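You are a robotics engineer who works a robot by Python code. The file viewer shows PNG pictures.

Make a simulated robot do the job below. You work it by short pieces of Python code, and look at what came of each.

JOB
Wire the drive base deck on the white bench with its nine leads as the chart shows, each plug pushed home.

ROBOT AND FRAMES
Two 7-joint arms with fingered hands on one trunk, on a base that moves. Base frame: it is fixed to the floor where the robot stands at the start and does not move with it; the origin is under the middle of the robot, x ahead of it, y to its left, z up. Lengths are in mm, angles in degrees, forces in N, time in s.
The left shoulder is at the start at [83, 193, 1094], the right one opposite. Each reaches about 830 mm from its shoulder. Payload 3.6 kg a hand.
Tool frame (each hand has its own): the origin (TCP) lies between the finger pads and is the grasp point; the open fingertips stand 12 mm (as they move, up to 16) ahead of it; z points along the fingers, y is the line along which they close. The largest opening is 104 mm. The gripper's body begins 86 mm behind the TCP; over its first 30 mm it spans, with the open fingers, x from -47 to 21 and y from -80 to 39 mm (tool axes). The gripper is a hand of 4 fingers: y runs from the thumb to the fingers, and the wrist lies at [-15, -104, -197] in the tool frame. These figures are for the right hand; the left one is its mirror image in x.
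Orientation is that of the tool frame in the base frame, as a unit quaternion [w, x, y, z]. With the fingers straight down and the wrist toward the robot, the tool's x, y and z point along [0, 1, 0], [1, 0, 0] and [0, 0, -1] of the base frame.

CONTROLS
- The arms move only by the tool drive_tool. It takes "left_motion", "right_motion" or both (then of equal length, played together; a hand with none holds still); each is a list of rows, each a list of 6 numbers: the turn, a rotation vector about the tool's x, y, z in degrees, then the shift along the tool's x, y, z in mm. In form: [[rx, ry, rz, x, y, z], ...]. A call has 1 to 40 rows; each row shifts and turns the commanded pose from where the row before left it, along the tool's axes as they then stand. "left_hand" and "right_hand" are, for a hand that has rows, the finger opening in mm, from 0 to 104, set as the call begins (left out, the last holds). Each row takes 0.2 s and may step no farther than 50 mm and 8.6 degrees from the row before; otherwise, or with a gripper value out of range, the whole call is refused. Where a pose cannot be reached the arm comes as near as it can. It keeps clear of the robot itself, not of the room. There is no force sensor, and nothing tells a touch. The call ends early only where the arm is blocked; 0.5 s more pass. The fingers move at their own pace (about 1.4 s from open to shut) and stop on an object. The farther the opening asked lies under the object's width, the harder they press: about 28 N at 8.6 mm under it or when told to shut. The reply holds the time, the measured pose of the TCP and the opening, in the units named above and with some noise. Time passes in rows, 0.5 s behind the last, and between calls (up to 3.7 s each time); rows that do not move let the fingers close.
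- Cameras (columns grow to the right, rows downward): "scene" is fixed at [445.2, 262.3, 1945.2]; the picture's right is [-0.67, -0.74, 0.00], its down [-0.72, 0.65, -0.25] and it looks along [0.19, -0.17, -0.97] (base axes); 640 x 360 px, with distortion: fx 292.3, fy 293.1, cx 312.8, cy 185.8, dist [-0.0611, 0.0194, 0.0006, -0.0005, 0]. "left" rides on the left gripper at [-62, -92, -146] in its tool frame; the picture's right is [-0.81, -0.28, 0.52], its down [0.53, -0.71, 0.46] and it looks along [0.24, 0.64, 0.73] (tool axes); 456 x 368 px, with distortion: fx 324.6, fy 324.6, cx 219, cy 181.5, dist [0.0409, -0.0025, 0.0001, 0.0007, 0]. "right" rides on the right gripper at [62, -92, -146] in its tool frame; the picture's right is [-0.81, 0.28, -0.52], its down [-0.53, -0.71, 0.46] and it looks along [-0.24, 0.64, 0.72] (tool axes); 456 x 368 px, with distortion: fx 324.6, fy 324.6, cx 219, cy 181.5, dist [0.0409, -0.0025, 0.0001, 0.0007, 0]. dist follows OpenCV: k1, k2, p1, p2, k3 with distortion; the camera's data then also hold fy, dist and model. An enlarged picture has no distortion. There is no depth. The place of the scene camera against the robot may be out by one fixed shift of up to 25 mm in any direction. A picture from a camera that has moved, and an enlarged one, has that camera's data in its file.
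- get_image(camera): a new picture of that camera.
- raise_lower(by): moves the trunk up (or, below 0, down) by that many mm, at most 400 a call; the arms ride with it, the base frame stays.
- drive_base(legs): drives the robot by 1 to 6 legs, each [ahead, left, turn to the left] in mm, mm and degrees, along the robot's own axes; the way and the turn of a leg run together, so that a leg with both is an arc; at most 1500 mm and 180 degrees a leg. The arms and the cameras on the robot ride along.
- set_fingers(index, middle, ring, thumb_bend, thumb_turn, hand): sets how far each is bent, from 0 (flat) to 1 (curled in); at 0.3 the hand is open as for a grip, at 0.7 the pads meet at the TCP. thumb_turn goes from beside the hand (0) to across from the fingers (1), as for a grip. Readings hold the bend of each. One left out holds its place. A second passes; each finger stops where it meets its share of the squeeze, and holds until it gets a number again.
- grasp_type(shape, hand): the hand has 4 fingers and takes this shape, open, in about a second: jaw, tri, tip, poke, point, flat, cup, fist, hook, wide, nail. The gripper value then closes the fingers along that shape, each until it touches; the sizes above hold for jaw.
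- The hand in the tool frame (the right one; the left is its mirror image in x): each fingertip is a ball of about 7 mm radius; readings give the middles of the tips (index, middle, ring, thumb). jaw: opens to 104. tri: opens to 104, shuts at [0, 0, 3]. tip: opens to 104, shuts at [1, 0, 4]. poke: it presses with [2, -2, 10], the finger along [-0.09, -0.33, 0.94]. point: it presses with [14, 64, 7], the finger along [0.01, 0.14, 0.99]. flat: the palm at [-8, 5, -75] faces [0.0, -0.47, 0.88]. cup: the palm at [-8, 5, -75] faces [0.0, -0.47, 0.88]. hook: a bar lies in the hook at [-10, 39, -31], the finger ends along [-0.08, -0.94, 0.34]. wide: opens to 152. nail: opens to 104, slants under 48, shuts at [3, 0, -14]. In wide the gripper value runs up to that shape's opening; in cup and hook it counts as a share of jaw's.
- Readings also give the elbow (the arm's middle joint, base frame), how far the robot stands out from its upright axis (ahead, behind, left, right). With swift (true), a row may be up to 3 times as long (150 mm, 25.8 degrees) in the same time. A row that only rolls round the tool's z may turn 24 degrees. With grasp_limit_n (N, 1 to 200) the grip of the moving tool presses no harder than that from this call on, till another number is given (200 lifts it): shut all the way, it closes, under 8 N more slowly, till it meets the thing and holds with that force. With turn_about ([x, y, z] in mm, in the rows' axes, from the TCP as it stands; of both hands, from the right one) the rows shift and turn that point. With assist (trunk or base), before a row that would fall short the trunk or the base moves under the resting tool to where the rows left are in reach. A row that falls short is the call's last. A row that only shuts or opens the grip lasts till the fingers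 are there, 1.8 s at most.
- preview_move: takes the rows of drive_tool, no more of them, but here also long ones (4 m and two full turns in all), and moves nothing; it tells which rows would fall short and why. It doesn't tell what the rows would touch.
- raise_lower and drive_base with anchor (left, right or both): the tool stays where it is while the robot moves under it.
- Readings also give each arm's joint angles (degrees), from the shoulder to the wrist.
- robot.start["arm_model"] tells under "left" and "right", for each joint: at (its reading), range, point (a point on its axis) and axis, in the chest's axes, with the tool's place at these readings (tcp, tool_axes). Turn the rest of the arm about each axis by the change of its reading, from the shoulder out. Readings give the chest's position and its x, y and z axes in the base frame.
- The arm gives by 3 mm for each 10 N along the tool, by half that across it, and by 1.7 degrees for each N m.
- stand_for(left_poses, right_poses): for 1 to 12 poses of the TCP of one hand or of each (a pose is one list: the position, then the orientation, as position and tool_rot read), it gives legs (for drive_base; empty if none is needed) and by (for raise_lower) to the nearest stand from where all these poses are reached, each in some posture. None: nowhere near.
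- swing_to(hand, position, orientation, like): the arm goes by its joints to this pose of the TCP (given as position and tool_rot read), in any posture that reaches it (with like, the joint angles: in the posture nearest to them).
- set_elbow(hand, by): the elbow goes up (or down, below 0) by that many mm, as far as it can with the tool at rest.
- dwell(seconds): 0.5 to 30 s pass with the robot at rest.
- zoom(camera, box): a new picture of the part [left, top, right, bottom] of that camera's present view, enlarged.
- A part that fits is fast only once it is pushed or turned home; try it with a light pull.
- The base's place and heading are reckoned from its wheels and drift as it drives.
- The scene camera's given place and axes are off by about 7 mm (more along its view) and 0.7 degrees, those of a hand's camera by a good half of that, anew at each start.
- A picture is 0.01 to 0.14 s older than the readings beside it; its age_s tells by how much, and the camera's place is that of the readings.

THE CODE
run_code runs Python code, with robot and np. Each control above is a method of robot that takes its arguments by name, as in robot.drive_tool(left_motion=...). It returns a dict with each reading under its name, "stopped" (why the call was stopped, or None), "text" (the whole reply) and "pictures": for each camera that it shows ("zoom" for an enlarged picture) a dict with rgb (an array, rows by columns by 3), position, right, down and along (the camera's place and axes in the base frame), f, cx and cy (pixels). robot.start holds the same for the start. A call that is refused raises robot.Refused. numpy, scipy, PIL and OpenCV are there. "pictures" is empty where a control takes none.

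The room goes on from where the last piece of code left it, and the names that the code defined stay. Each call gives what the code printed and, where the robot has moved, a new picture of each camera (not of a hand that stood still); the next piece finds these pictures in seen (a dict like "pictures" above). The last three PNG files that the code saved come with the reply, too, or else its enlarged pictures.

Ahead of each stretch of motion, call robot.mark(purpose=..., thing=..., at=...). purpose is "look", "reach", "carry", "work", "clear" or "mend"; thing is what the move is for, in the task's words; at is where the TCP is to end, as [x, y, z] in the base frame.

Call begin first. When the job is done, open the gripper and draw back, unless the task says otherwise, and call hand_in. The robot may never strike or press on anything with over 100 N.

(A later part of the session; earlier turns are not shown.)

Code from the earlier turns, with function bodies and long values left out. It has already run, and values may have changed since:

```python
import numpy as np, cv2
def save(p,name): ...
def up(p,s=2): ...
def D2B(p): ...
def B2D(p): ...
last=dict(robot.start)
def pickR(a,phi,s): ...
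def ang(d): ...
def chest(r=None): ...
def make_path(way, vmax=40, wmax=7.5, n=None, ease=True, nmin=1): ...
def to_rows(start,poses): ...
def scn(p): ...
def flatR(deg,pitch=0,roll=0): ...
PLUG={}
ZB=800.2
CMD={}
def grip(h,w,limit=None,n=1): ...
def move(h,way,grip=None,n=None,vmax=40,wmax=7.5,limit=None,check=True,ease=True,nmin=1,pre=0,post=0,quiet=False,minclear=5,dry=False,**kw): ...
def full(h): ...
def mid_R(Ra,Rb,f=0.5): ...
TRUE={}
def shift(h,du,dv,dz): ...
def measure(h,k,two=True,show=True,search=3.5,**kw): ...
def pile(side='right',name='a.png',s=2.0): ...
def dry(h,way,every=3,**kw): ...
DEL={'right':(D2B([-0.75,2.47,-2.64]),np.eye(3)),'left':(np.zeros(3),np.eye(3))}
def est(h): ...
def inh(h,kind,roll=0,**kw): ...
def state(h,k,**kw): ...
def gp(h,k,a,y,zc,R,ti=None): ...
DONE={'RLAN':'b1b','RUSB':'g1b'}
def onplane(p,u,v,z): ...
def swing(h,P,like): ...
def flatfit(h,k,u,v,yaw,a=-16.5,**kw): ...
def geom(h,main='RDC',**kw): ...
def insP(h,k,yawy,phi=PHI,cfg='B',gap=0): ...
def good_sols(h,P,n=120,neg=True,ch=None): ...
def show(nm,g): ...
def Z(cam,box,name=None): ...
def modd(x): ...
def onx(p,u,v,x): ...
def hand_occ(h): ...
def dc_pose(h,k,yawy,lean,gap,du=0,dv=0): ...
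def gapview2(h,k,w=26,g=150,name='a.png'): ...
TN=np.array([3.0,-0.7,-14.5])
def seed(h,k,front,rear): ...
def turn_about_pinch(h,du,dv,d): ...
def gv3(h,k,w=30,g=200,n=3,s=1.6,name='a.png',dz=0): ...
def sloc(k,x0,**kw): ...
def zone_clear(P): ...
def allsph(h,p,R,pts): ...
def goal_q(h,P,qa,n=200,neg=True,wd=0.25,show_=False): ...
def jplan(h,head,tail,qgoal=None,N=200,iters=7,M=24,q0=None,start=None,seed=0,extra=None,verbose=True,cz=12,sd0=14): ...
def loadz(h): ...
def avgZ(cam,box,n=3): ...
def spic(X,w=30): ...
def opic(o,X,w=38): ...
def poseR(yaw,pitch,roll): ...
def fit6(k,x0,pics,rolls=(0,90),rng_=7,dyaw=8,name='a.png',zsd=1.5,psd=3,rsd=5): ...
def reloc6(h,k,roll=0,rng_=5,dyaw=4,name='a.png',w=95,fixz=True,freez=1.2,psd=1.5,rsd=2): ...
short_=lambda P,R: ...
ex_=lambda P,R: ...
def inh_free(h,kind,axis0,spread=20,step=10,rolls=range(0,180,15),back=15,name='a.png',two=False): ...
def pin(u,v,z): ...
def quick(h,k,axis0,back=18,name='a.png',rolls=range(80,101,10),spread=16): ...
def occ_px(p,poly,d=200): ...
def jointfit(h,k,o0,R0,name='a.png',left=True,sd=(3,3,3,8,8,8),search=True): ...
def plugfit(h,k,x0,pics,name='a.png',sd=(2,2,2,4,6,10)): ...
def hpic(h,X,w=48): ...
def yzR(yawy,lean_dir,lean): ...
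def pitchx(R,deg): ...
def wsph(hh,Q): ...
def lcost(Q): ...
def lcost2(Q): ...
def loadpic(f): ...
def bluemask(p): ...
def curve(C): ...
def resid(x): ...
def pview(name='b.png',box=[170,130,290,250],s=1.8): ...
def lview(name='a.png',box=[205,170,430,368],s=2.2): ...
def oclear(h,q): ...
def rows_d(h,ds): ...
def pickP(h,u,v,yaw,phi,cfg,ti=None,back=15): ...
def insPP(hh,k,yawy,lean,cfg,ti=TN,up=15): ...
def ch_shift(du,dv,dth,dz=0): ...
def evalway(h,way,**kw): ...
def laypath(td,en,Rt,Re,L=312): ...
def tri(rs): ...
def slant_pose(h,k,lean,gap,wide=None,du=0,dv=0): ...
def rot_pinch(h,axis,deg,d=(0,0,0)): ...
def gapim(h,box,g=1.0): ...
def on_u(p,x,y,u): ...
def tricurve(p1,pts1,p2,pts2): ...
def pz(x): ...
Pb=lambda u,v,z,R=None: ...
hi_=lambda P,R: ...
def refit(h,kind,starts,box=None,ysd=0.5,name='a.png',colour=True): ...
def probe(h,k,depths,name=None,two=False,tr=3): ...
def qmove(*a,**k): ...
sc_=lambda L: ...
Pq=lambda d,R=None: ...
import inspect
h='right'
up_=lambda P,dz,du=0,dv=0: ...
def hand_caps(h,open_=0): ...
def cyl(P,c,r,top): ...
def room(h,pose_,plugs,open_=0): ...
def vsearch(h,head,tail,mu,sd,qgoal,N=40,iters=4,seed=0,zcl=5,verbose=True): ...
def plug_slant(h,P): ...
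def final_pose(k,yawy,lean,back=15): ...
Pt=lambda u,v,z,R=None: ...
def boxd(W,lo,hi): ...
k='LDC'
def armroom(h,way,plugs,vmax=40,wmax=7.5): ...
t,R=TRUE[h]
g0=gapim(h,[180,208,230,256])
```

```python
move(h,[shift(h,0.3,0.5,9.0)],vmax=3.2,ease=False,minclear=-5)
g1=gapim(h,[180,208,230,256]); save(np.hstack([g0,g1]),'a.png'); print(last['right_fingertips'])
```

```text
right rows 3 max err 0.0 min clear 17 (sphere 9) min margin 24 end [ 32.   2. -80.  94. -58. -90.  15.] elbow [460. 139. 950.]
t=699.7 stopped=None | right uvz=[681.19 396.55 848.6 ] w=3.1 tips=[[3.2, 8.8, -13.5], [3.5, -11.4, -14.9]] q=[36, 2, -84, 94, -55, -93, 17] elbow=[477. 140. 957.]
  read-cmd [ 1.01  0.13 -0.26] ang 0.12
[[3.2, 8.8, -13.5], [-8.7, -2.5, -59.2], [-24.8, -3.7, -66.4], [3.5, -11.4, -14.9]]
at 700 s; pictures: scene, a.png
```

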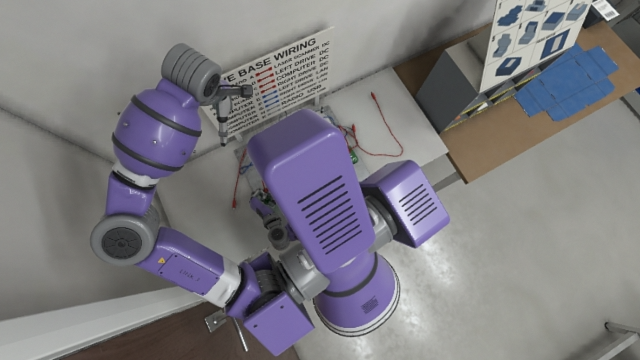

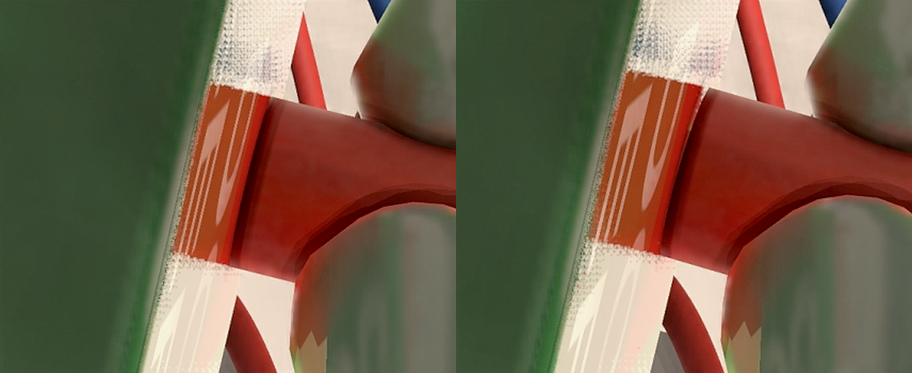

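```python
move(h,[shift(h,-0.2,-0.3,-7.2)],vmax=3.7,ease=False,minclear=-5)
robot.mark(purpose='clear',thing='red DC lead plug in LEFT DRIVE DC',at=shift(h,-10,10,40)[0].round().tolist())
move(h,[shift(h,0.2,0.4,3.8)],vmax=4,grip=21,limit=10,post=3,minclear=-5)
DONE['LDC']='r4b'
save(gapim(h,[165,195,265,275]),'a.png')
lview('b.png',box=[205,130,456,368],s=2)
ps=scn(full('scene')); X=D2B(onplane(ps,234,204,806)); sp=spic(X,30); save(up(sp,2),'c.png')
```

```text
right rows 2 max err 0.0 min clear 16 (sphere 9) min margin 23 end [ 33.   2. -81.  93. -58. -90.  17.] elbow [464. 139. 951.]
t=700.5 stopped=None | right uvz=[680.82 396.35 847.3 ] w=3.0 tips=[[3.2, 8.8, -13.5], [3.5, -11.4, -14.9]] q=[37, 2, -85, 94, -54, -94, 18] elbow=[482. 141. 955.]
  read-cmd [0.85 0.23 5.64] ang 0.54
right rows 1 max err 0.0 min clear 19 (sphere 9) min margin 23 end [ 35.   2. -83.  93. -56. -92.  17.] elbow [473. 139. 953.]
t=701.8 stopped=None | right uvz=[680.32 395.09 848.6 ] w=22.1 tips=[[2.0, 19.1, -14.3], [3.1, -19.0, -14.7]] q=[37, 2, -85, 94, -54, -94, 17] elbow=[482. 139. 957.]
  read-cmd [ 0.15 -1.43  3.14] ang 0.14
at 702 s; pictures: scene, right, a.png, b.png, c.png
```

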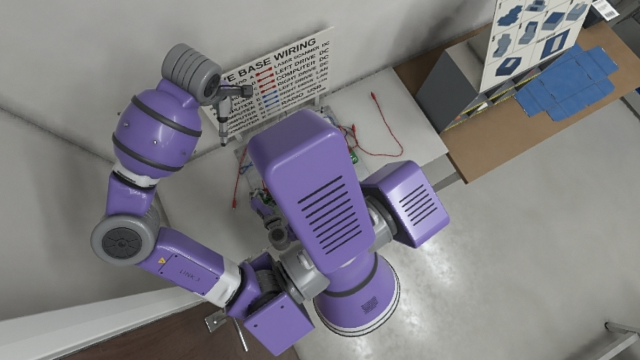

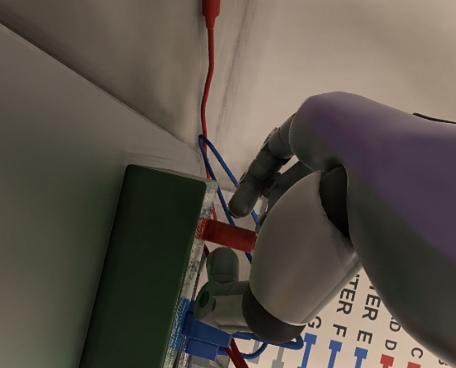

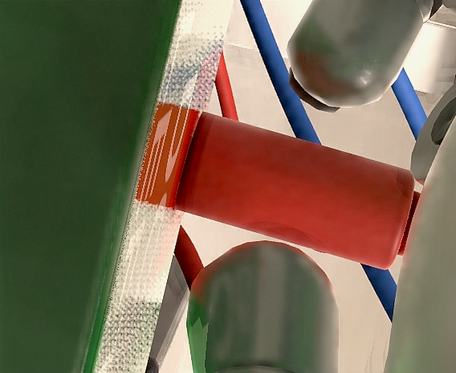

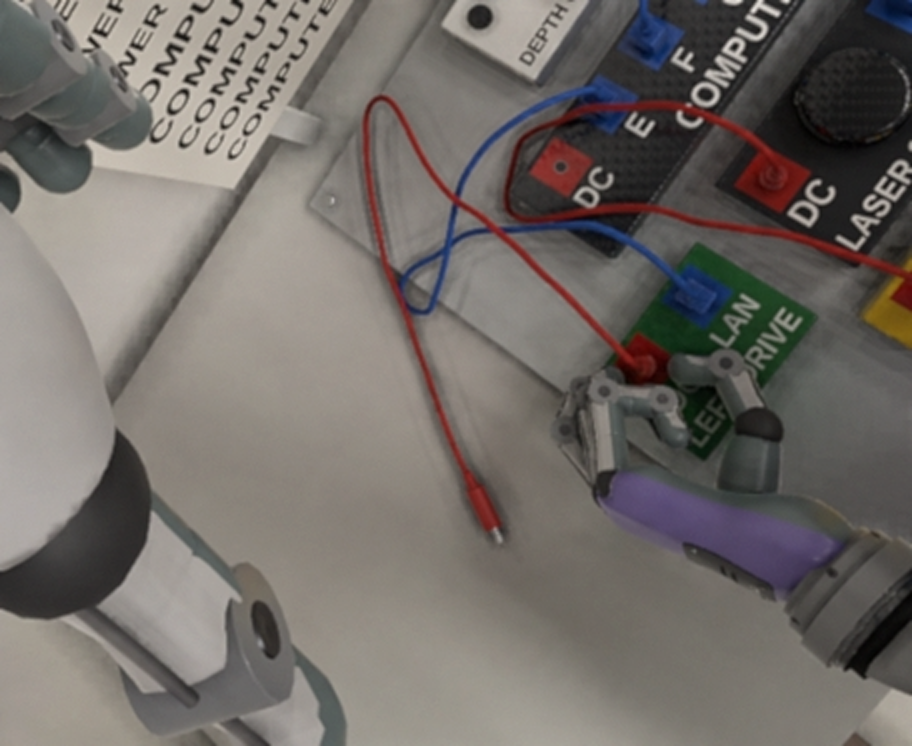

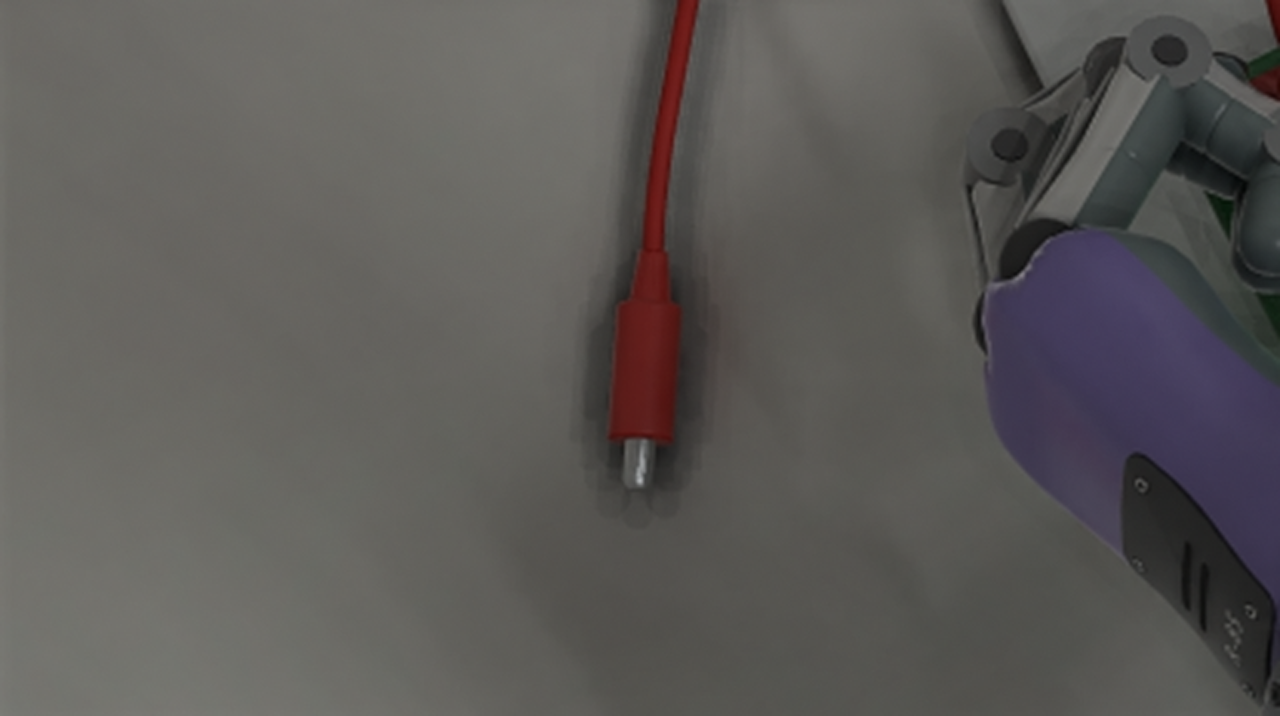

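```python
a=onplane(sp,641/2,438/2,806); b=onplane(sp,649/2,305/2,806); yaw=np.degrees(np.arctan2(a[1]-b[1],a[0]-b[0])); print(a,yaw)
k='r4a'; r=fit6(k,(a[0],a[1],yaw),[sp,opic('left',X)],rolls=(0,),name='a.png',psd=6,zsd=2); PLUG[k]=np.r_[r[0][0]+.5,r[0][1]-1.5,ZB+6,r[0][3]]
DEL[h]=(D2B([1.3,0.5,2.5]),DEL[h][1])
PHIn=62; Rn=pitchx(pickR(ang(PLUG[k][3]),PHIn,1),3.0); P=gp(h,k,-17.5,0,6.3,Rn,ti=TN)
head=[shift(h,-8,7,12),shift(h,-22,32,45)]
for w in head: print(room(h,w,['LDC','LLAN','A']))
way=head+[(D2B([670,490,915]),mid_R(CMD[h][1],Rn,.55)),up_(P,70),up_(P,24)]
print(evalway(h,way+[P]),armroom(h,way,['LDC','LLAN','A','SDC'])); print(robot.preview_move(right_motion=to_rows(CMD[h],make_path([CMD[h]]+way,36,7.5)))['text'].split('\n')[0])
```

```text
[686.01 544.24 806.  ] 152.59812370966745
r4a roll 0 [686.01 544.78 804.54 150.38   1.1   -0.38] score 0.40 0.41
{'dome': (132, 5), 'face': (4, 16), 'LDC': (10, 3), 'LDC~': (14, 3), 'LLAN': (33, 3), 'LLAN~': (39, 3), 'A': (86, 4), 'A~': (90, 4)}
{'dome': (163, 5), 'face': (37, 16), 'LDC': (35, 3), 'LDC~': (33, 3), 'LLAN': (67, 5), 'LLAN~': (67, 5), 'A': (109, 4), 'A~': (109, 4)}
{'n': 17, 'err': np.float64(0.0), 'clear': 14, 'marg': 14, 'q6': 53, 'oc': 176, 'cam': 0, 'dq': 10, 'end': array([ 47.,  -2., -48.,  67.,  54., -53., -11.])} {'LDC': (-20, -24), 'LLAN': (27, -4), 'A': (49, 5), 'SDC': (44, -2)}
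every row is in reach
at 702 s; pictures: scene, a.png
```

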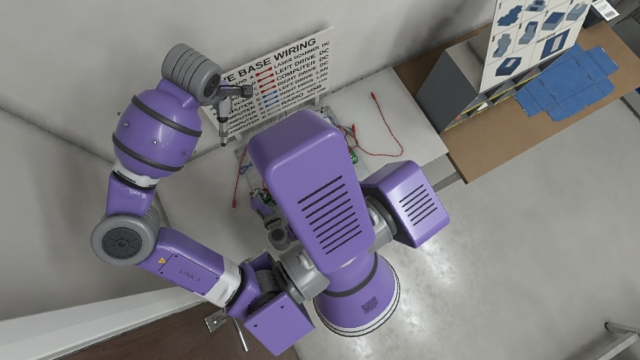

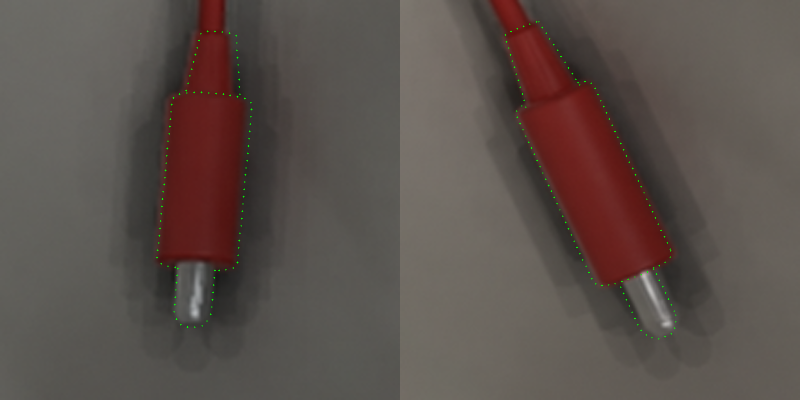

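```python
PLUG[k][3]=152; Rn=pitchx(pickR(ang(PLUG[k][3]),PHIn,1),3.0); P=gp(h,k,-17.5,0,6.3,Rn,ti=TN)
way=head+[(D2B([670,490,915]),mid_R(CMD[h][1],Rn,.55)),up_(P,70),up_(P,24)]
robot.mark(purpose='reach',thing='red DC lead plug for socket B',at=P[0].round().tolist())
move(h,way,vmax=30,post=1)
x=reloc6(h,k,0,fixz=False,psd=4)
```

```text
right rows 18 max err 0.0 min clear 32 (sphere 9) min margin 14 end [ 49.  -2. -48.  71.  54. -57.  -9.] elbow [551. 165. 991.]
t=706.0 stopped=None | right uvz=[700.04 538.75 815.2 ] w=21.9 tips=[[2.3, 17.7, -13.5], [3.1, -19.0, -14.7]] q=[50, -1, -50, 71, 55, -56, -7] elbow=[557. 162. 994.]
  read-cmd [2.34 0.96 1.36] ang 0.30
r4a [685.04 543.73 807.18 150.92   1.51   0.42] dz 1.00 +- 0.55 score 0.69 0.9 tips(a,left,up) [-19.25 -19.09  28.94 -18.89  17.64  28.67]
at 706 s; pictures: scene, right, a.png
```

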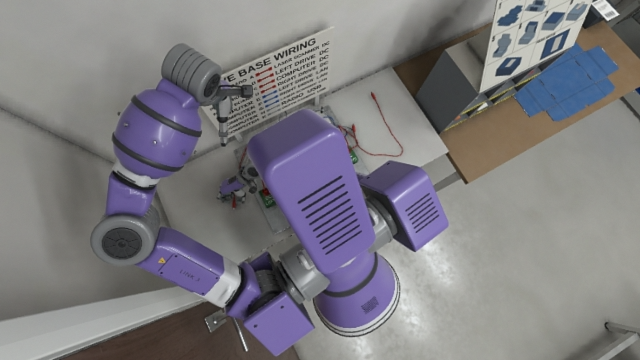

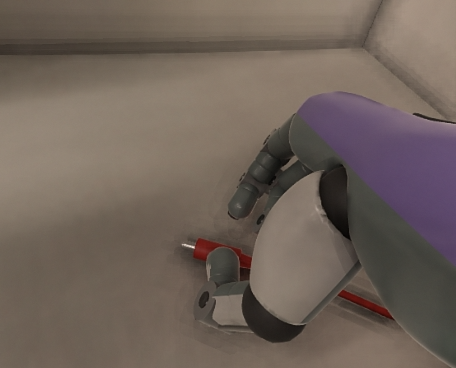

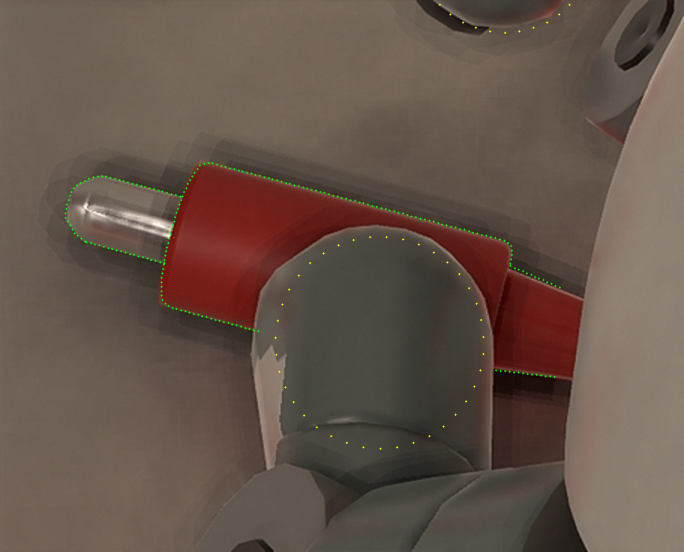

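```python
Rn=pitchx(pickR(ang(PLUG[k][3]),PHIn,1),1.5); P=gp(h,k,-17.5,0,6.3,Rn,ti=TN)
move(h,[up_(P,12),P],vmax=9,minclear=-5)
x=reloc6(h,k,0,fixz=False,name='b.png',psd=4)
tips=(est(h)[0]+np.array(last[h+'_fingertips'])[[0,3]]@est(h)[1].T-D2B(x[:3]))@flatR(x[3])
if abs(tips[:,1].mean())<2.5 and -20<tips[:,0].mean()<-14:
    grip(h,0,limit=6)
    robot.mark(purpose='carry',thing='red DC lead plug for socket B',at=shift(h,-15,8,42)[0].round().tolist())
    move(h,[shift(h,0,0,16),shift(h,-15,8,42)],vmax=11,limit=10,minclear=-5)
    x=inh(h,'dc',phi=PHIn,back=17,rots=[(0,b,c) for b in range(-10,21,5) for c in (-8,-4,0,4,8)])
```

```text
right rows 4 max err 0.0 min clear 14 (sphere 9) min margin 22 end [ 52.  -0. -55.  66.  59. -51.  -8.] elbow [564. 161. 998.]
t=707.2 stopped=None | right uvz=[697.18 538.23 794.3 ] w=22.2 tips=[[2.3, 17.7, -13.5], [4.8, -19.1, -15.9]] q=[51, -1, -54, 66, 58, -52, -8] elbow=[ 562.  167. 1001.]
  read-cmd [1.24 0.55 4.49] ang 0.23
r4a [686.05 542.49 806.33 149.9    1.35  -0.05] dz 0.15 +- 0.44 score 0.85 0.94 tips(a,left,up) [-16.05 -19.3    5.36 -15.17  17.57   7.8 ]
t=708.1 stopped=None | right uvz=[697.2  538.54 794.3 ] w=11.6 tips=[[2.8, 11.6, -14.1], [4.5, -14.3, -14.6]] q=[51, -1, -54, 66, 58, -52, -8] elbow=[ 562.  167. 1001.]
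right rows 6 max err 0.0 min clear 20 (sphere 9) min margin 22 end [ 55.   2. -61.  76.  57. -53.   5.] elbow [ 577.  147. 1006.]
t=709.7 stopped=None | right uvz=[682.61 546.78 833.8 ] w=6.0 tips=[[3.6, 9.3, -13.8], [4.1, -13.0, -15.1]] q=[51, 0, -54, 76, 53, -57, 1] elbow=[561. 158. 994.]
  read-cmd [1.67 1.1  1.99] ang 0.10
inhand x [-1.67 -0.01  3.73 -0.   -0.79 -5.58] inl 0.96 tip [23.6  -4.42  0.69] centre-mid [-0.17  3.75] back 15.4
  tips in plug axes [-16.38  11.28  -3.05 -14.4  -10.93  -4.46]
at 710 s; pictures: scene, right, b.png, a.png
```

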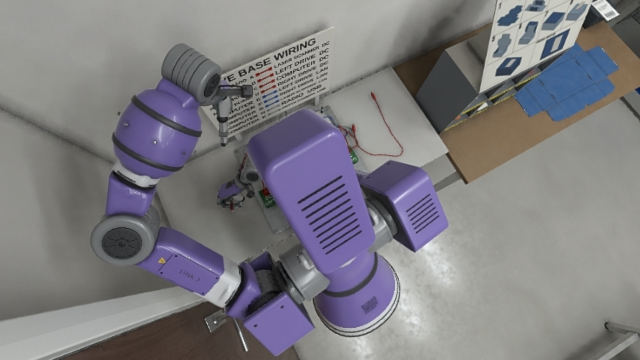

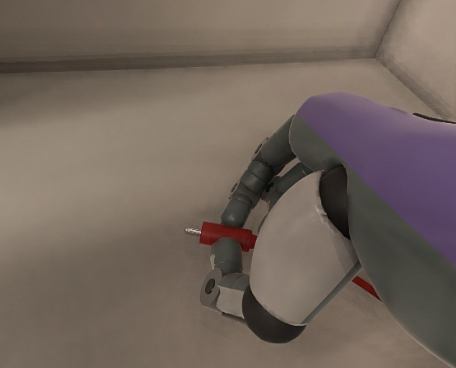

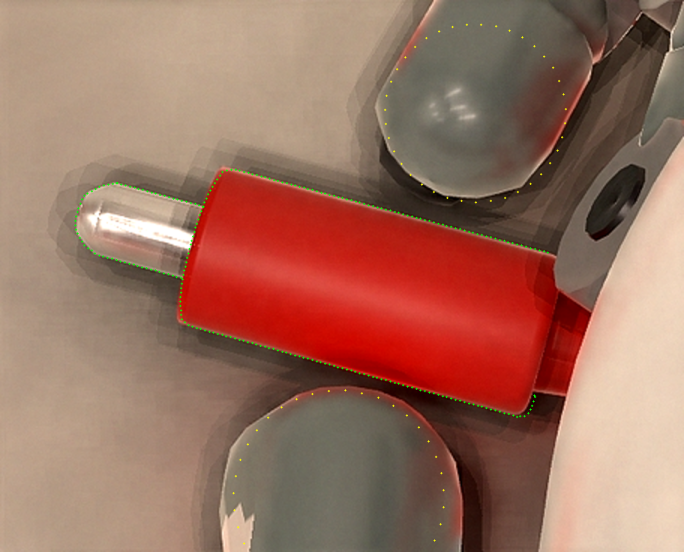

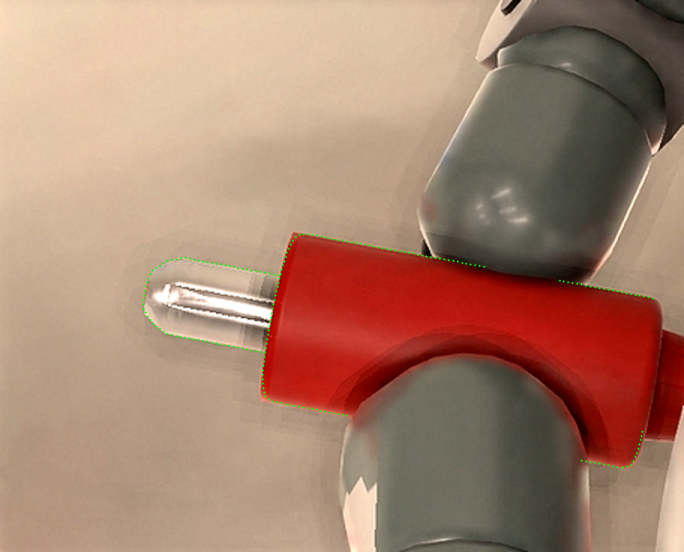

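```python
k='B'; YY=18; LN=48
def prev(h,way,vmax=36,wmax=7.5): return robot.preview_move(**{h+'_motion':to_rows(CMD[h],make_path([CMD[h]]+way,vmax,wmax))})['text'].split('\n')[0]
tail=[dc_pose(h,k,YY,LN,95,-5,25),dc_pose(h,k,YY,LN,60,0,3),dc_pose(h,k,YY,LN,32)]
Rg=tail[0][1]; R0=CMD[h][1]
way=[(D2B([600,585,885]),mid_R(R0,Rg,.25)),(D2B([555,530,935]),mid_R(R0,Rg,.5)),(D2B([565,400,955]),mid_R(R0,Rg,.8))]+tail
fin=[dc_pose(h,k,YY,LN,-9,-2,5)]
print(evalway(h,way+fin),armroom(h,way,['LDC','LLAN','A','SDC','D'])); print(prev(h,way+fin)); dry(h,way+fin,every=3)
print(room(h,fin[0],['A','SDC','D']))
```

```text
{'n': 18, 'err': np.float64(17.8), 'clear': 34, 'marg': 1, 'q6': 58, 'oc': 76, 'cam': 0, 'dq': 26, 'end': array([  96.,  -19., -146.,  120.,   56., -114.,  133.])} {'LDC': (65, 26), 'LLAN': (70, 22), 'A': (31, -10), 'SDC': (52, 22), 'D': (51, 17)}
right hand would fall short: row 19 (row 19: joint 3, 6 at its end (1 is at the shoulder); short by 10.0 mm and 0.0 degrees; another posture of the arm reaches the last pose; with assist the robot looks for a place from which the rows are in reach)
right rows 18 max err 17.8 min clear 34 (sphere 9) min margin 1 end [  96.  -19. -146.  120.   56. -114.  133.] elbow [ 649.  261. 1164.]
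[666. 558. 840.] [ 51.  -1. -58.  81.  46. -58.  10.] 0.0 66 [560. 161. 995.]
[595. 583. 889.] [ 54.  -9. -74.  96.  16. -81.  43.] 0.0 100 [ 555.  208. 1006.]
[554. 527. 936.] [  71.  -14.  -92.  108.   19. -111.   69.] 0.0 50 [ 603.  244. 1067.]
[562. 424. 954.] [ 109.  -22. -113.  118.   60. -111.  111.] 1.3 95 [ 647.  286. 1239.]
[579. 312. 954.] [ 115.  -22. -125.  129.   70. -114.  127.] 0.0 146 [ 649.  283. 1265.]
[594. 233. 900.] [ 107.  -20. -143.  129.   64. -114.  137.] 0.0 87 [ 655.  270. 1218.]
right hand would fall short: row 18 (row 18: joint 3, 6 at its end (1 is at the shoulder); short by 11.0 mm and 0.0 degrees; another posture of the arm reaches the last pose; with assist the robot looks for a place from which the rows are in reach)
{'dome': (45, 1), 'face': (6, 5), 'A': (10, 2), 'A~': (3, 9), 'SDC': (46, 2), 'SDC~': (49, 2), 'D': (75, 3), 'D~': (79, 3)}
at 710 s; pictures: scene
```

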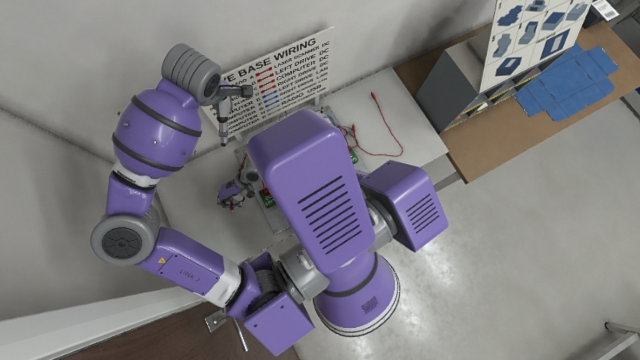

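```python
for yw,px,p1,p2 in [(112,15,(605,570,885),(570,470,935)),(112,25,(605,570,885),(570,470,935)),(105,20,(600,580,880),(565,480,925))]:
    R1=pitchx(pickR(ang(yw),70,1),px)
    way=[(D2B(p1),R1),(D2B(p2),mid_R(R1,Rg,.55))]+tail
    print(evalway(h,way+fin),armroom(h,way,['LDC','LLAN','A','SDC','D'])); print(prev(h,way+fin))
```

```text
{'n': 21, 'err': np.float64(0.0), 'clear': 34, 'marg': 7, 'q6': 54, 'oc': 149, 'cam': 0, 'dq': 14, 'end': array([ -5.,   6., -52., 120., -76., -84.,  19.])} {'LDC': (54, 15), 'LLAN': (61, 13), 'A': (31, -10), 'SDC': (52, 16), 'D': (51, 12)}
right hand would fall short: row 13, 14, 16, 17, 18 (row 13: the arm would meet the robot's body; short by 28.0 mm and 5.0 degrees; another posture of the arm reaches the last pose; with assist the robot looks for a place from which the rows are in reach)
{'n': 22, 'err': np.float64(0.0), 'clear': 34, 'marg': 9, 'q6': 52, 'oc': 159, 'cam': 0, 'dq': 15, 'end': array([ -5.,   6., -52., 120., -76., -84.,  19.])} {'LDC': (52, 14), 'LLAN': (60, 12), 'A': (31, -10), 'SDC': (52, 15), 'D': (51, 12)}
right hand would fall short: row 15, 16, 17, 18, 19 (row 15: the arm would meet the robot's body; short by 29.0 mm and 4.0 degrees; another posture of the arm reaches the last pose; with assist the robot looks for a place from which the rows are in reach)
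{'n': 23, 'err': np.float64(0.0), 'clear': 23, 'marg': 7, 'q6': 53, 'oc': 162, 'cam': 0, 'dq': 14, 'end': array([ -6.,   6., -52., 120., -76., -84.,  19.])} {'LDC': (53, 15), 'LLAN': (60, 12), 'A': (31, -10), 'SDC': (52, 15), 'D': (51, 12)}
right hand would fall short: row 14, 15, 17, 18, 19, 20 (row 14: the arm would meet the robot's body; short by 16.0 mm and 4.0 degrees; another posture of the arm reaches the last pose; with assist the robot looks for a place from which the rows are in reach)
at 710 s; pictures: scene
```

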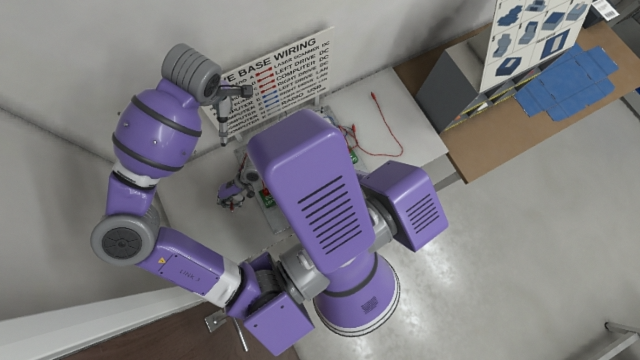

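```python
T=pile('right','a.png',2.2)
print(last['robot x, y, heading'],B2D(np.r_[last['robot x, y, heading'][:2],0]),last['stands out'],last['trunk travel left (down, up)'],B2D(chest()[0]))
for nm,u,v,y in [('r1b',868,-196,-3),('r1a',767,-52,-35)]:
    for cfg in 'BA':
        for phi in (66,80):
            try:
                s=good_sols(h,pickP(h,u,v,y,phi,cfg,ti=TN),neg=False); s2=good_sols(h,pickP(h,u,v,y,phi,cfg,ti=TN)); print(nm,cfg,phi,s and (s[0].round(),round(s[1]),round(s[2])),s2 and (s2[0].round(),round(s2[1])))
            except Exception as e: print(e)
```

```text
[383.9, 210.8, -7.5] [319.7  299.35   0.  ] [504.0, 260.0, 359.0, 260.0] [-478.0, 58.0] [ 345.57  301.11 1258.4 ]
r1b B 66 (array([ 31.,  27.,  11.,  74., -13., -68.,  98.]), 47, 21) (array([ 30.,  29.,   8.,  74., -11., -68., 101.]), 47)
r1b B 80 (array([ 64.,  58., -71.,  65.,  36., -70., 126.]), 45, 29) (array([ 69.,  58., -80.,  65.,  40., -69., 129.]), 43)
r1b A 66 None None
r1b A 80 None None
r1a B 66 (array([  92.,   48., -122.,   94., -123.,   89.,   22.]), 25, 12) (array([  97.,   46., -130.,   94.,   61.,  -85., -156.]), 16)
r1a B 80 (array([  89.,   51., -112.,   88., -115.,   90.,    3.]), 25, 25) (array([  34.,   -3.,   19.,   88.,  -47., -104.,  106.]), 11)
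r1a A 66 (array([ -2.,  52.,   3., 101.,  66., -36., -59.]), 43, 24) (array([ -0.,  41.,  11., 101.,  63., -46., -66.]), 43)
r1a A 80 (array([ 17.,  72., -29.,  92.,  98., -28., -62.]), 52, 32) (array([ 22.,  74., -36.,  92., 102., -26., -63.]), 52)
at 710 s; pictures: a.png
```

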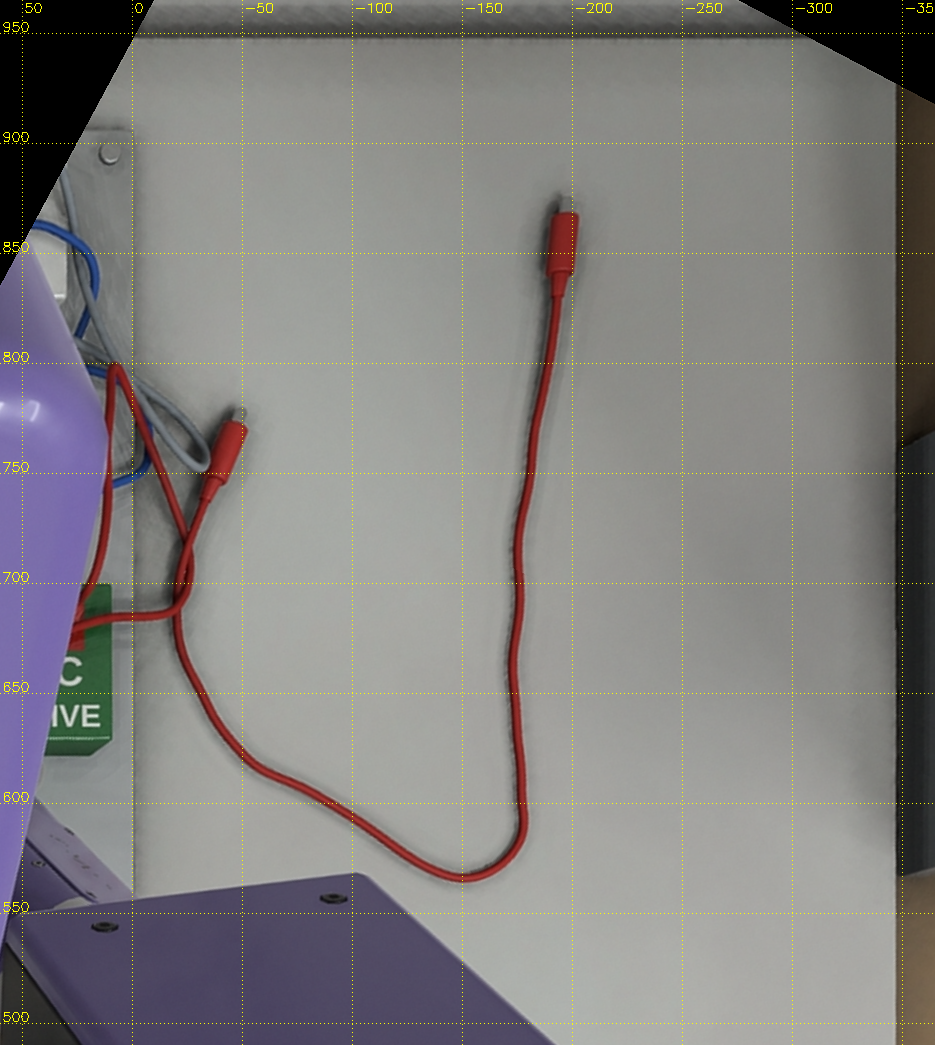

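```python
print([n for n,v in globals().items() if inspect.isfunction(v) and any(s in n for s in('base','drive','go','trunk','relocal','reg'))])
R1=pitchx(pickR(ang(112),70,1),25)
for YY_,LN_ in [(18,48),(25,50),(10,48)]:
  for du,gap in [(0,70),(20,75),(-15,55),(40,85)]:
    tl=[dc_pose(h,k,YY_,LN_,gap,du,70),dc_pose(h,k,YY_,LN_,gap-5,du*.5,15),dc_pose(h,k,YY_,LN_,32)]
    way=[(D2B([610,560,885]),R1),(D2B([590+du,440,925]),mid_R(R1,tl[0][1],.6))]+tl
    e=evalway(h,way+[dc_pose(h,k,YY_,LN_,-9,-2,5)]); print(YY_,LN_,du,gap,e['marg'],e['end'],prev(h,way+[dc_pose(h,k,YY_,LN_,-9,-2,5)])[:110])
```

```text
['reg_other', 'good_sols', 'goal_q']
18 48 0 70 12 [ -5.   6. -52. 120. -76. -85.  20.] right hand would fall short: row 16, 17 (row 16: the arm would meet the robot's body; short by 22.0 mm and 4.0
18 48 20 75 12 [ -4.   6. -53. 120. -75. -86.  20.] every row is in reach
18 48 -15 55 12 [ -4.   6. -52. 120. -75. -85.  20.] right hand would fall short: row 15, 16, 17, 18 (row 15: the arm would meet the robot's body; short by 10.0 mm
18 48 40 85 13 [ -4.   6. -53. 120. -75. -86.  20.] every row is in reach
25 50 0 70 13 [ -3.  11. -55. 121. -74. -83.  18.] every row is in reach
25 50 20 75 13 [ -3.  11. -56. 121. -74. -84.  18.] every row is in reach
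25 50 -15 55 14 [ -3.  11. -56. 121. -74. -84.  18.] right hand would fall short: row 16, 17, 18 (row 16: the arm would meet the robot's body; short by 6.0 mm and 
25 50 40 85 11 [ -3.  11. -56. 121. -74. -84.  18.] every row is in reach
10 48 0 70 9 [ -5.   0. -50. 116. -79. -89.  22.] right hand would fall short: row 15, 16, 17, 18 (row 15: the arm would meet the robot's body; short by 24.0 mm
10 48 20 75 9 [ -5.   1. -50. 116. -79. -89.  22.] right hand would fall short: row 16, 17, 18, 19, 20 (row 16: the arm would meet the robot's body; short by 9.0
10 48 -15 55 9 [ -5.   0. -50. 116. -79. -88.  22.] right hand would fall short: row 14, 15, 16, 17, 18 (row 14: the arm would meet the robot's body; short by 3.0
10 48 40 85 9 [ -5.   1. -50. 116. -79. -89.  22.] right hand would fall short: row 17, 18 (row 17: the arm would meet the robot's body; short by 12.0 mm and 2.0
at 710 s; pictures: scene
```

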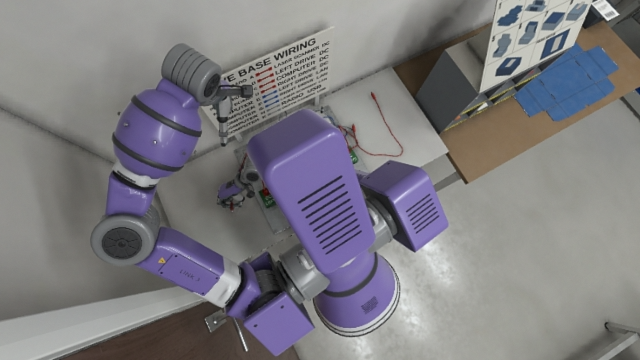

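```python
tl=[dc_pose(h,k,20,48,75,20,70),dc_pose(h,k,20,48,70,10,15),dc_pose(h,k,20,48,32)]
way=[(D2B([610,560,885]),R1),(D2B([610,440,925]),mid_R(R1,tl[0][1],.6))]+tl
wc=way+[dc_pose(h,'C',15,48,70,10,0),dc_pose(h,'C',15,48,-9,-2,5)]
print(evalway(h,wc),prev(h,wc))
for du,dv,dth in [(0,0,0),(-60,0,0),(-60,-40,0),(-60,-40,-7),(-80,-60,-7),(-50,-80,-7)]:
    ch=ch_shift(du,dv,dth); out=[]
    for nm,P in [('B',final_pose('B',18,48)),('C',final_pose('C',15,48)),('CDC',final_pose('CDC',35,48)),('r1b',pickP(h,868,-196,-3,64,'B',ti=TN)),('p2',pickP(h,700,-80,-60,66,'B',ti=TN)),('p3',pickP(h,650,-60,-100,66,'B',ti=TN))]:
        g=good_sols(h,P,n=80,ch=ch); out.append('%s %s'%(nm,g and (round(g[1]),int(g[0][3]))))
    print(du,dv,dth,out)
```

```text
{'n': 24, 'err': np.float64(0.0), 'clear': 34, 'marg': 8, 'q6': 53, 'oc': 175, 'cam': 0, 'dq': 14, 'end': array([ -8.,  10., -47., 124., -74., -83.,  20.])} every row is in reach
0 0 0 ['B (21, 119)', 'C (19, 124)', 'CDC (27, 97)', 'r1b (48, 74)', 'p2 (24, 93)', 'p3 None']
-60 0 0 ['B (26, 116)', 'C (21, 120)', 'CDC (31, 87)', 'r1b (53, 55)', 'p2 (20, 78)', 'p3 None']
-60 -40 0 ['B (22, 109)', 'C (22, 115)', 'CDC (27, 80)', 'r1b (49, 61)', 'p2 (24, 79)', 'p3 None']
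-60 -40 -7 ['B (22, 106)', 'C (21, 112)', 'CDC (20, 73)', 'r1b (49, 53)', 'p2 (17, 72)', 'p3 None']
-80 -60 -7 ['B (19, 101)', 'C (21, 107)', 'CDC (15, 64)', 'r1b (45, 46)', 'p2 (14, 65)', 'p3 None']
-50 -80 -7 ['B (15, 100)', 'C (19, 106)', 'CDC (13, 66)', 'r1b (43, 62)', 'p2 (21, 75)', 'p3 None']
at 710 s; pictures: scene
```

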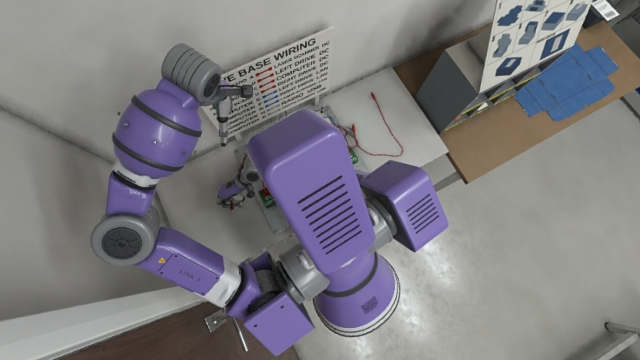

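```python
YY=20; LN=48
for du,gap in [(35,100),(45,105),(30,92)]:
    tl=[dc_pose(h,k,YY+8,LN,gap,du,70),dc_pose(h,k,YY+3,LN,gap-5,du*.75,8),dc_pose(h,k,YY,LN,60,8,-4),dc_pose(h,k,YY,LN,34)]
    way=[(D2B([605,565,885]),R1),(D2B([610,450,945]),mid_R(R1,tl[0][1],.6))]+tl
    e=evalway(h,way); tx=prev(h,way,34); print(du,gap,e,tx[:100])
    if 'every row' in tx and e['marg']>=9: break
```

```text
35 100 {'n': 22, 'err': np.float64(0.0), 'clear': 58, 'marg': 8, 'q6': 53, 'oc': 164, 'cam': 0, 'dq': 14, 'end': array([ -4.,   7., -54., 128., -75., -88.,  11.])} every row is in reach
45 105 {'n': 22, 'err': np.float64(0.0), 'clear': 58, 'marg': 8, 'q6': 53, 'oc': 164, 'cam': 0, 'dq': 14, 'end': array([ -5.,   7., -54., 128., -75., -87.,  11.])} every row is in reach
30 92 {'n': 21, 'err': np.float64(0.0), 'clear': 59, 'marg': 8, 'q6': 53, 'oc': 161, 'cam': 0, 'dq': 15, 'end': array([ -4.,   7., -55., 128., -75., -88.,  11.])} every row is in reach
at 710 s; pictures: scene
```

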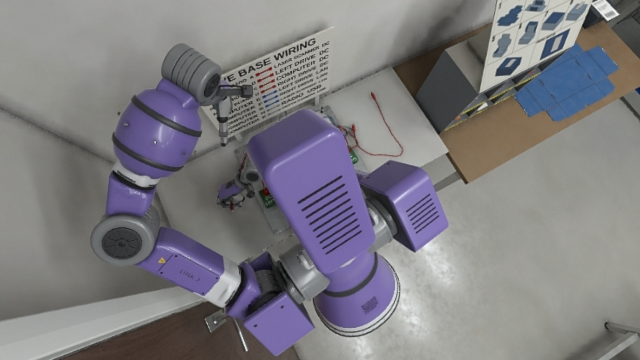

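```python
du,gap=35,98
tl=[dc_pose(h,k,YY+8,LN,gap,du,70),dc_pose(h,k,YY+3,LN,gap-5,du*.75,8),dc_pose(h,k,YY,LN,60,8,-4),dc_pose(h,k,YY,LN,38,2,-2)]
way=[(D2B([605,565,885]),R1),(D2B([610,450,945]),mid_R(R1,tl[0][1],.6))]+tl
robot.mark(purpose='carry',thing='red DC lead plug for socket B',at=tl[-1][0].round().tolist())
r=move(h,way,vmax=34,post=1)
if r is not None:
    x=inh(h,'dc',phi=PHIn,back=15,rots=[(0,b,c) for b in range(-20,31,5) for c in (-8,-4,0,4,8)],rng_=7)
    e=measure(h,k,two=False)
    lview('b.png',box=[205,130,456,368],s=2)
```

```text
right rows 23 max err 0.0 min clear 59 (sphere 10) min margin 8 end [ -5.   7. -54. 129. -75. -87.  10.] elbow [278.  86. 959.]
t=715.7 stopped=None | right uvz=[594.77 230.77 892.9 ] w=4.6 tips=[[4.6, 8.1, -12.9], [4.1, -13.0, -15.1]] q=[20, 19, -75, 129, -62, -114, 21] elbow=[407.  40. 946.]
  read-cmd [-1.7   0.34 -0.02] ang 0.14
inhand x [ 0.16 -0.35  4.11 -0.    2.82 -2.59] inl 0.91 tip [24.57 -3.9   0.05] centre-mid [-0.35  4.11] back 15.0
  tips in plug axes [-14.75  10.92  -3.25 -15.19 -10.23  -4.98]
deck: true-cmd [0.44 0.09 1.6 ] true-read [ 2.14 -0.25  1.62] rot [-0.05  0.09  0.18] [] sd [0.04 0.04 0.03] A:25/48,0/24 B:36/48,15/24 C:36/48,22/24 D:40/48,0/24 LLAN:22/27,6/21 SDC:24/48,0/24 SLAN:24/36,13/32
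  TIP rel B [ 1.21 -1.13 36.91] front z 45.84 tilt u,v -3.1 16.7 yaw 20.9
inhand x [ 0.15 -0.35  4.1  -0.    2.7  -2.52] inl 0.91 tip [24.55 -3.87  0.09] centre-mid [-0.36  4.1 ] back 15.0
  TIP rel B [ 1.25 -1.16 36.91] front z 45.84 tilt u,v -3.0 16.6 yaw 20.9
at 716 s; pictures: scene, right, a.png, b.png
```

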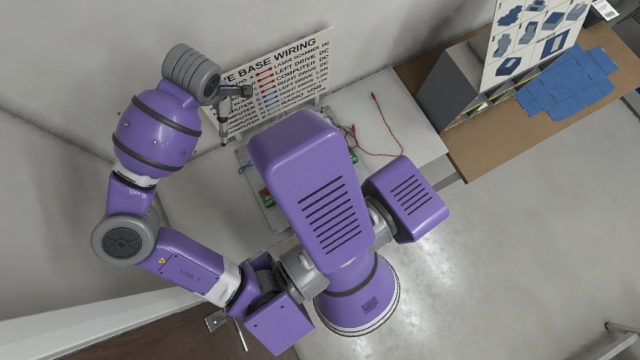

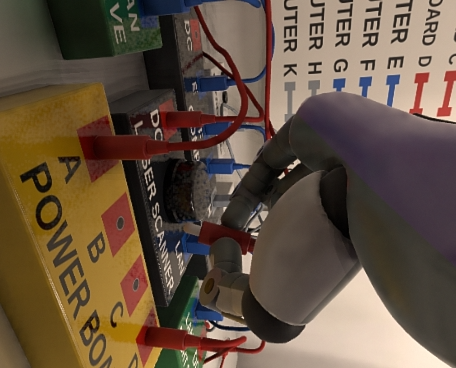

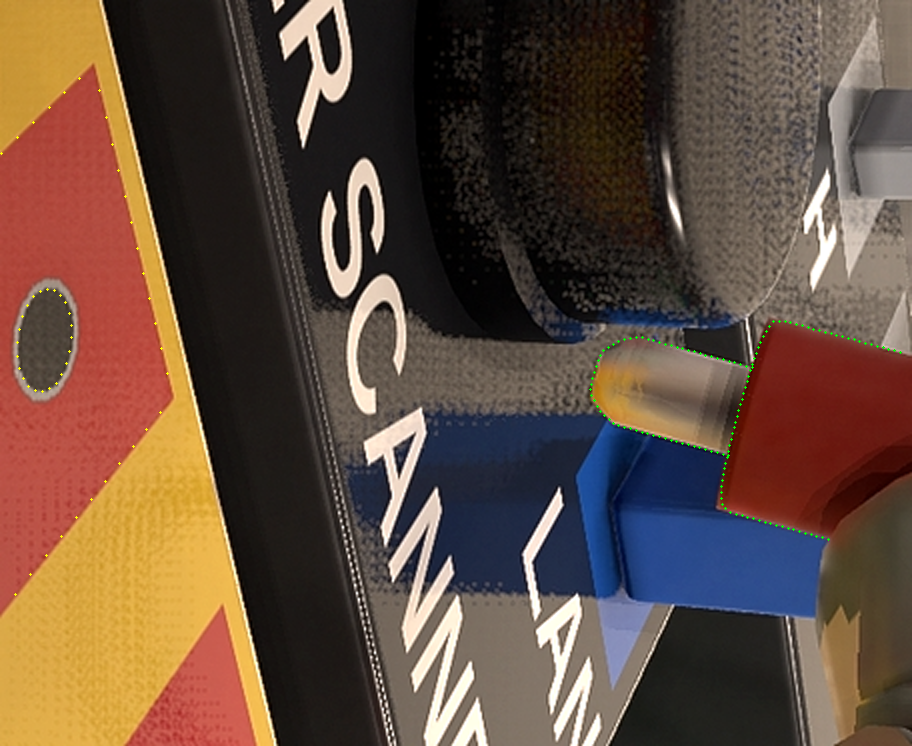

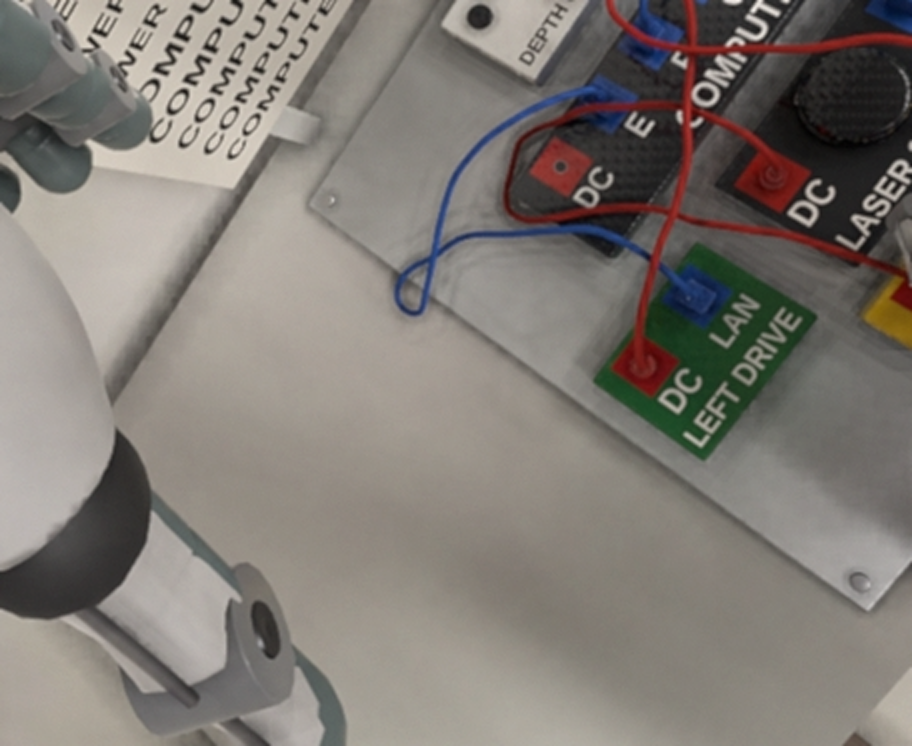

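```python
LN=49
P=dc_pose(h,k,YY,LN,2.4,0.1,-0.3)
robot.mark(purpose='work',thing='red DC lead plug into socket B',at=P[0].round().tolist())
move(h,[dc_pose(h,k,YY,LN,12,0,-2),P],vmax=9,post=1)
e=measure(h,k,two=False)
```

```text
right rows 6 max err 0.0 min clear 45 (sphere 9) min margin 15 end [ -3.   7. -53. 123. -72. -88.  13.] elbow [290.  84. 955.]
t=717.6 stopped=None | right uvz=[596.41 231.6  859.7 ] w=4.5 tips=[[4.6, 8.1, -12.9], [4.1, -13.0, -15.1]] q=[15, 17, -69, 123, -61, -108, 22] elbow=[382.  48. 945.]
  read-cmd [ 0.35 -0.36  1.09] ang 0.30
deck: true-cmd [ 1.75 -0.49  1.79] true-read [ 1.4  -0.13  0.7 ] rot [-0.16  0.13  0.08] [] sd [0.05 0.05 0.03] A:27/48,0/24 B:28/45,17/24 C:48/48,23/24 D:38/45,0/24 SDC:36/48,0/24 CDC:27/48,24/24 E:19/48,1/32
  TIP rel B [ 1.42 -0.84  2.62] front z 11.62 tilt u,v -5.4 14.6 yaw 20.4
inhand x [-0.08 -0.34  4.3  -0.    2.63 -3.46] inl 0.92 tip [24.22 -4.26  0.17] centre-mid [-0.35  4.29] back 14.7
  TIP rel B [ 1.15 -1.24  2.8 ] front z 11.80 tilt u,v -6.3 14.2 yaw 20.6
at 718 s; pictures: scene, right, a.png
```

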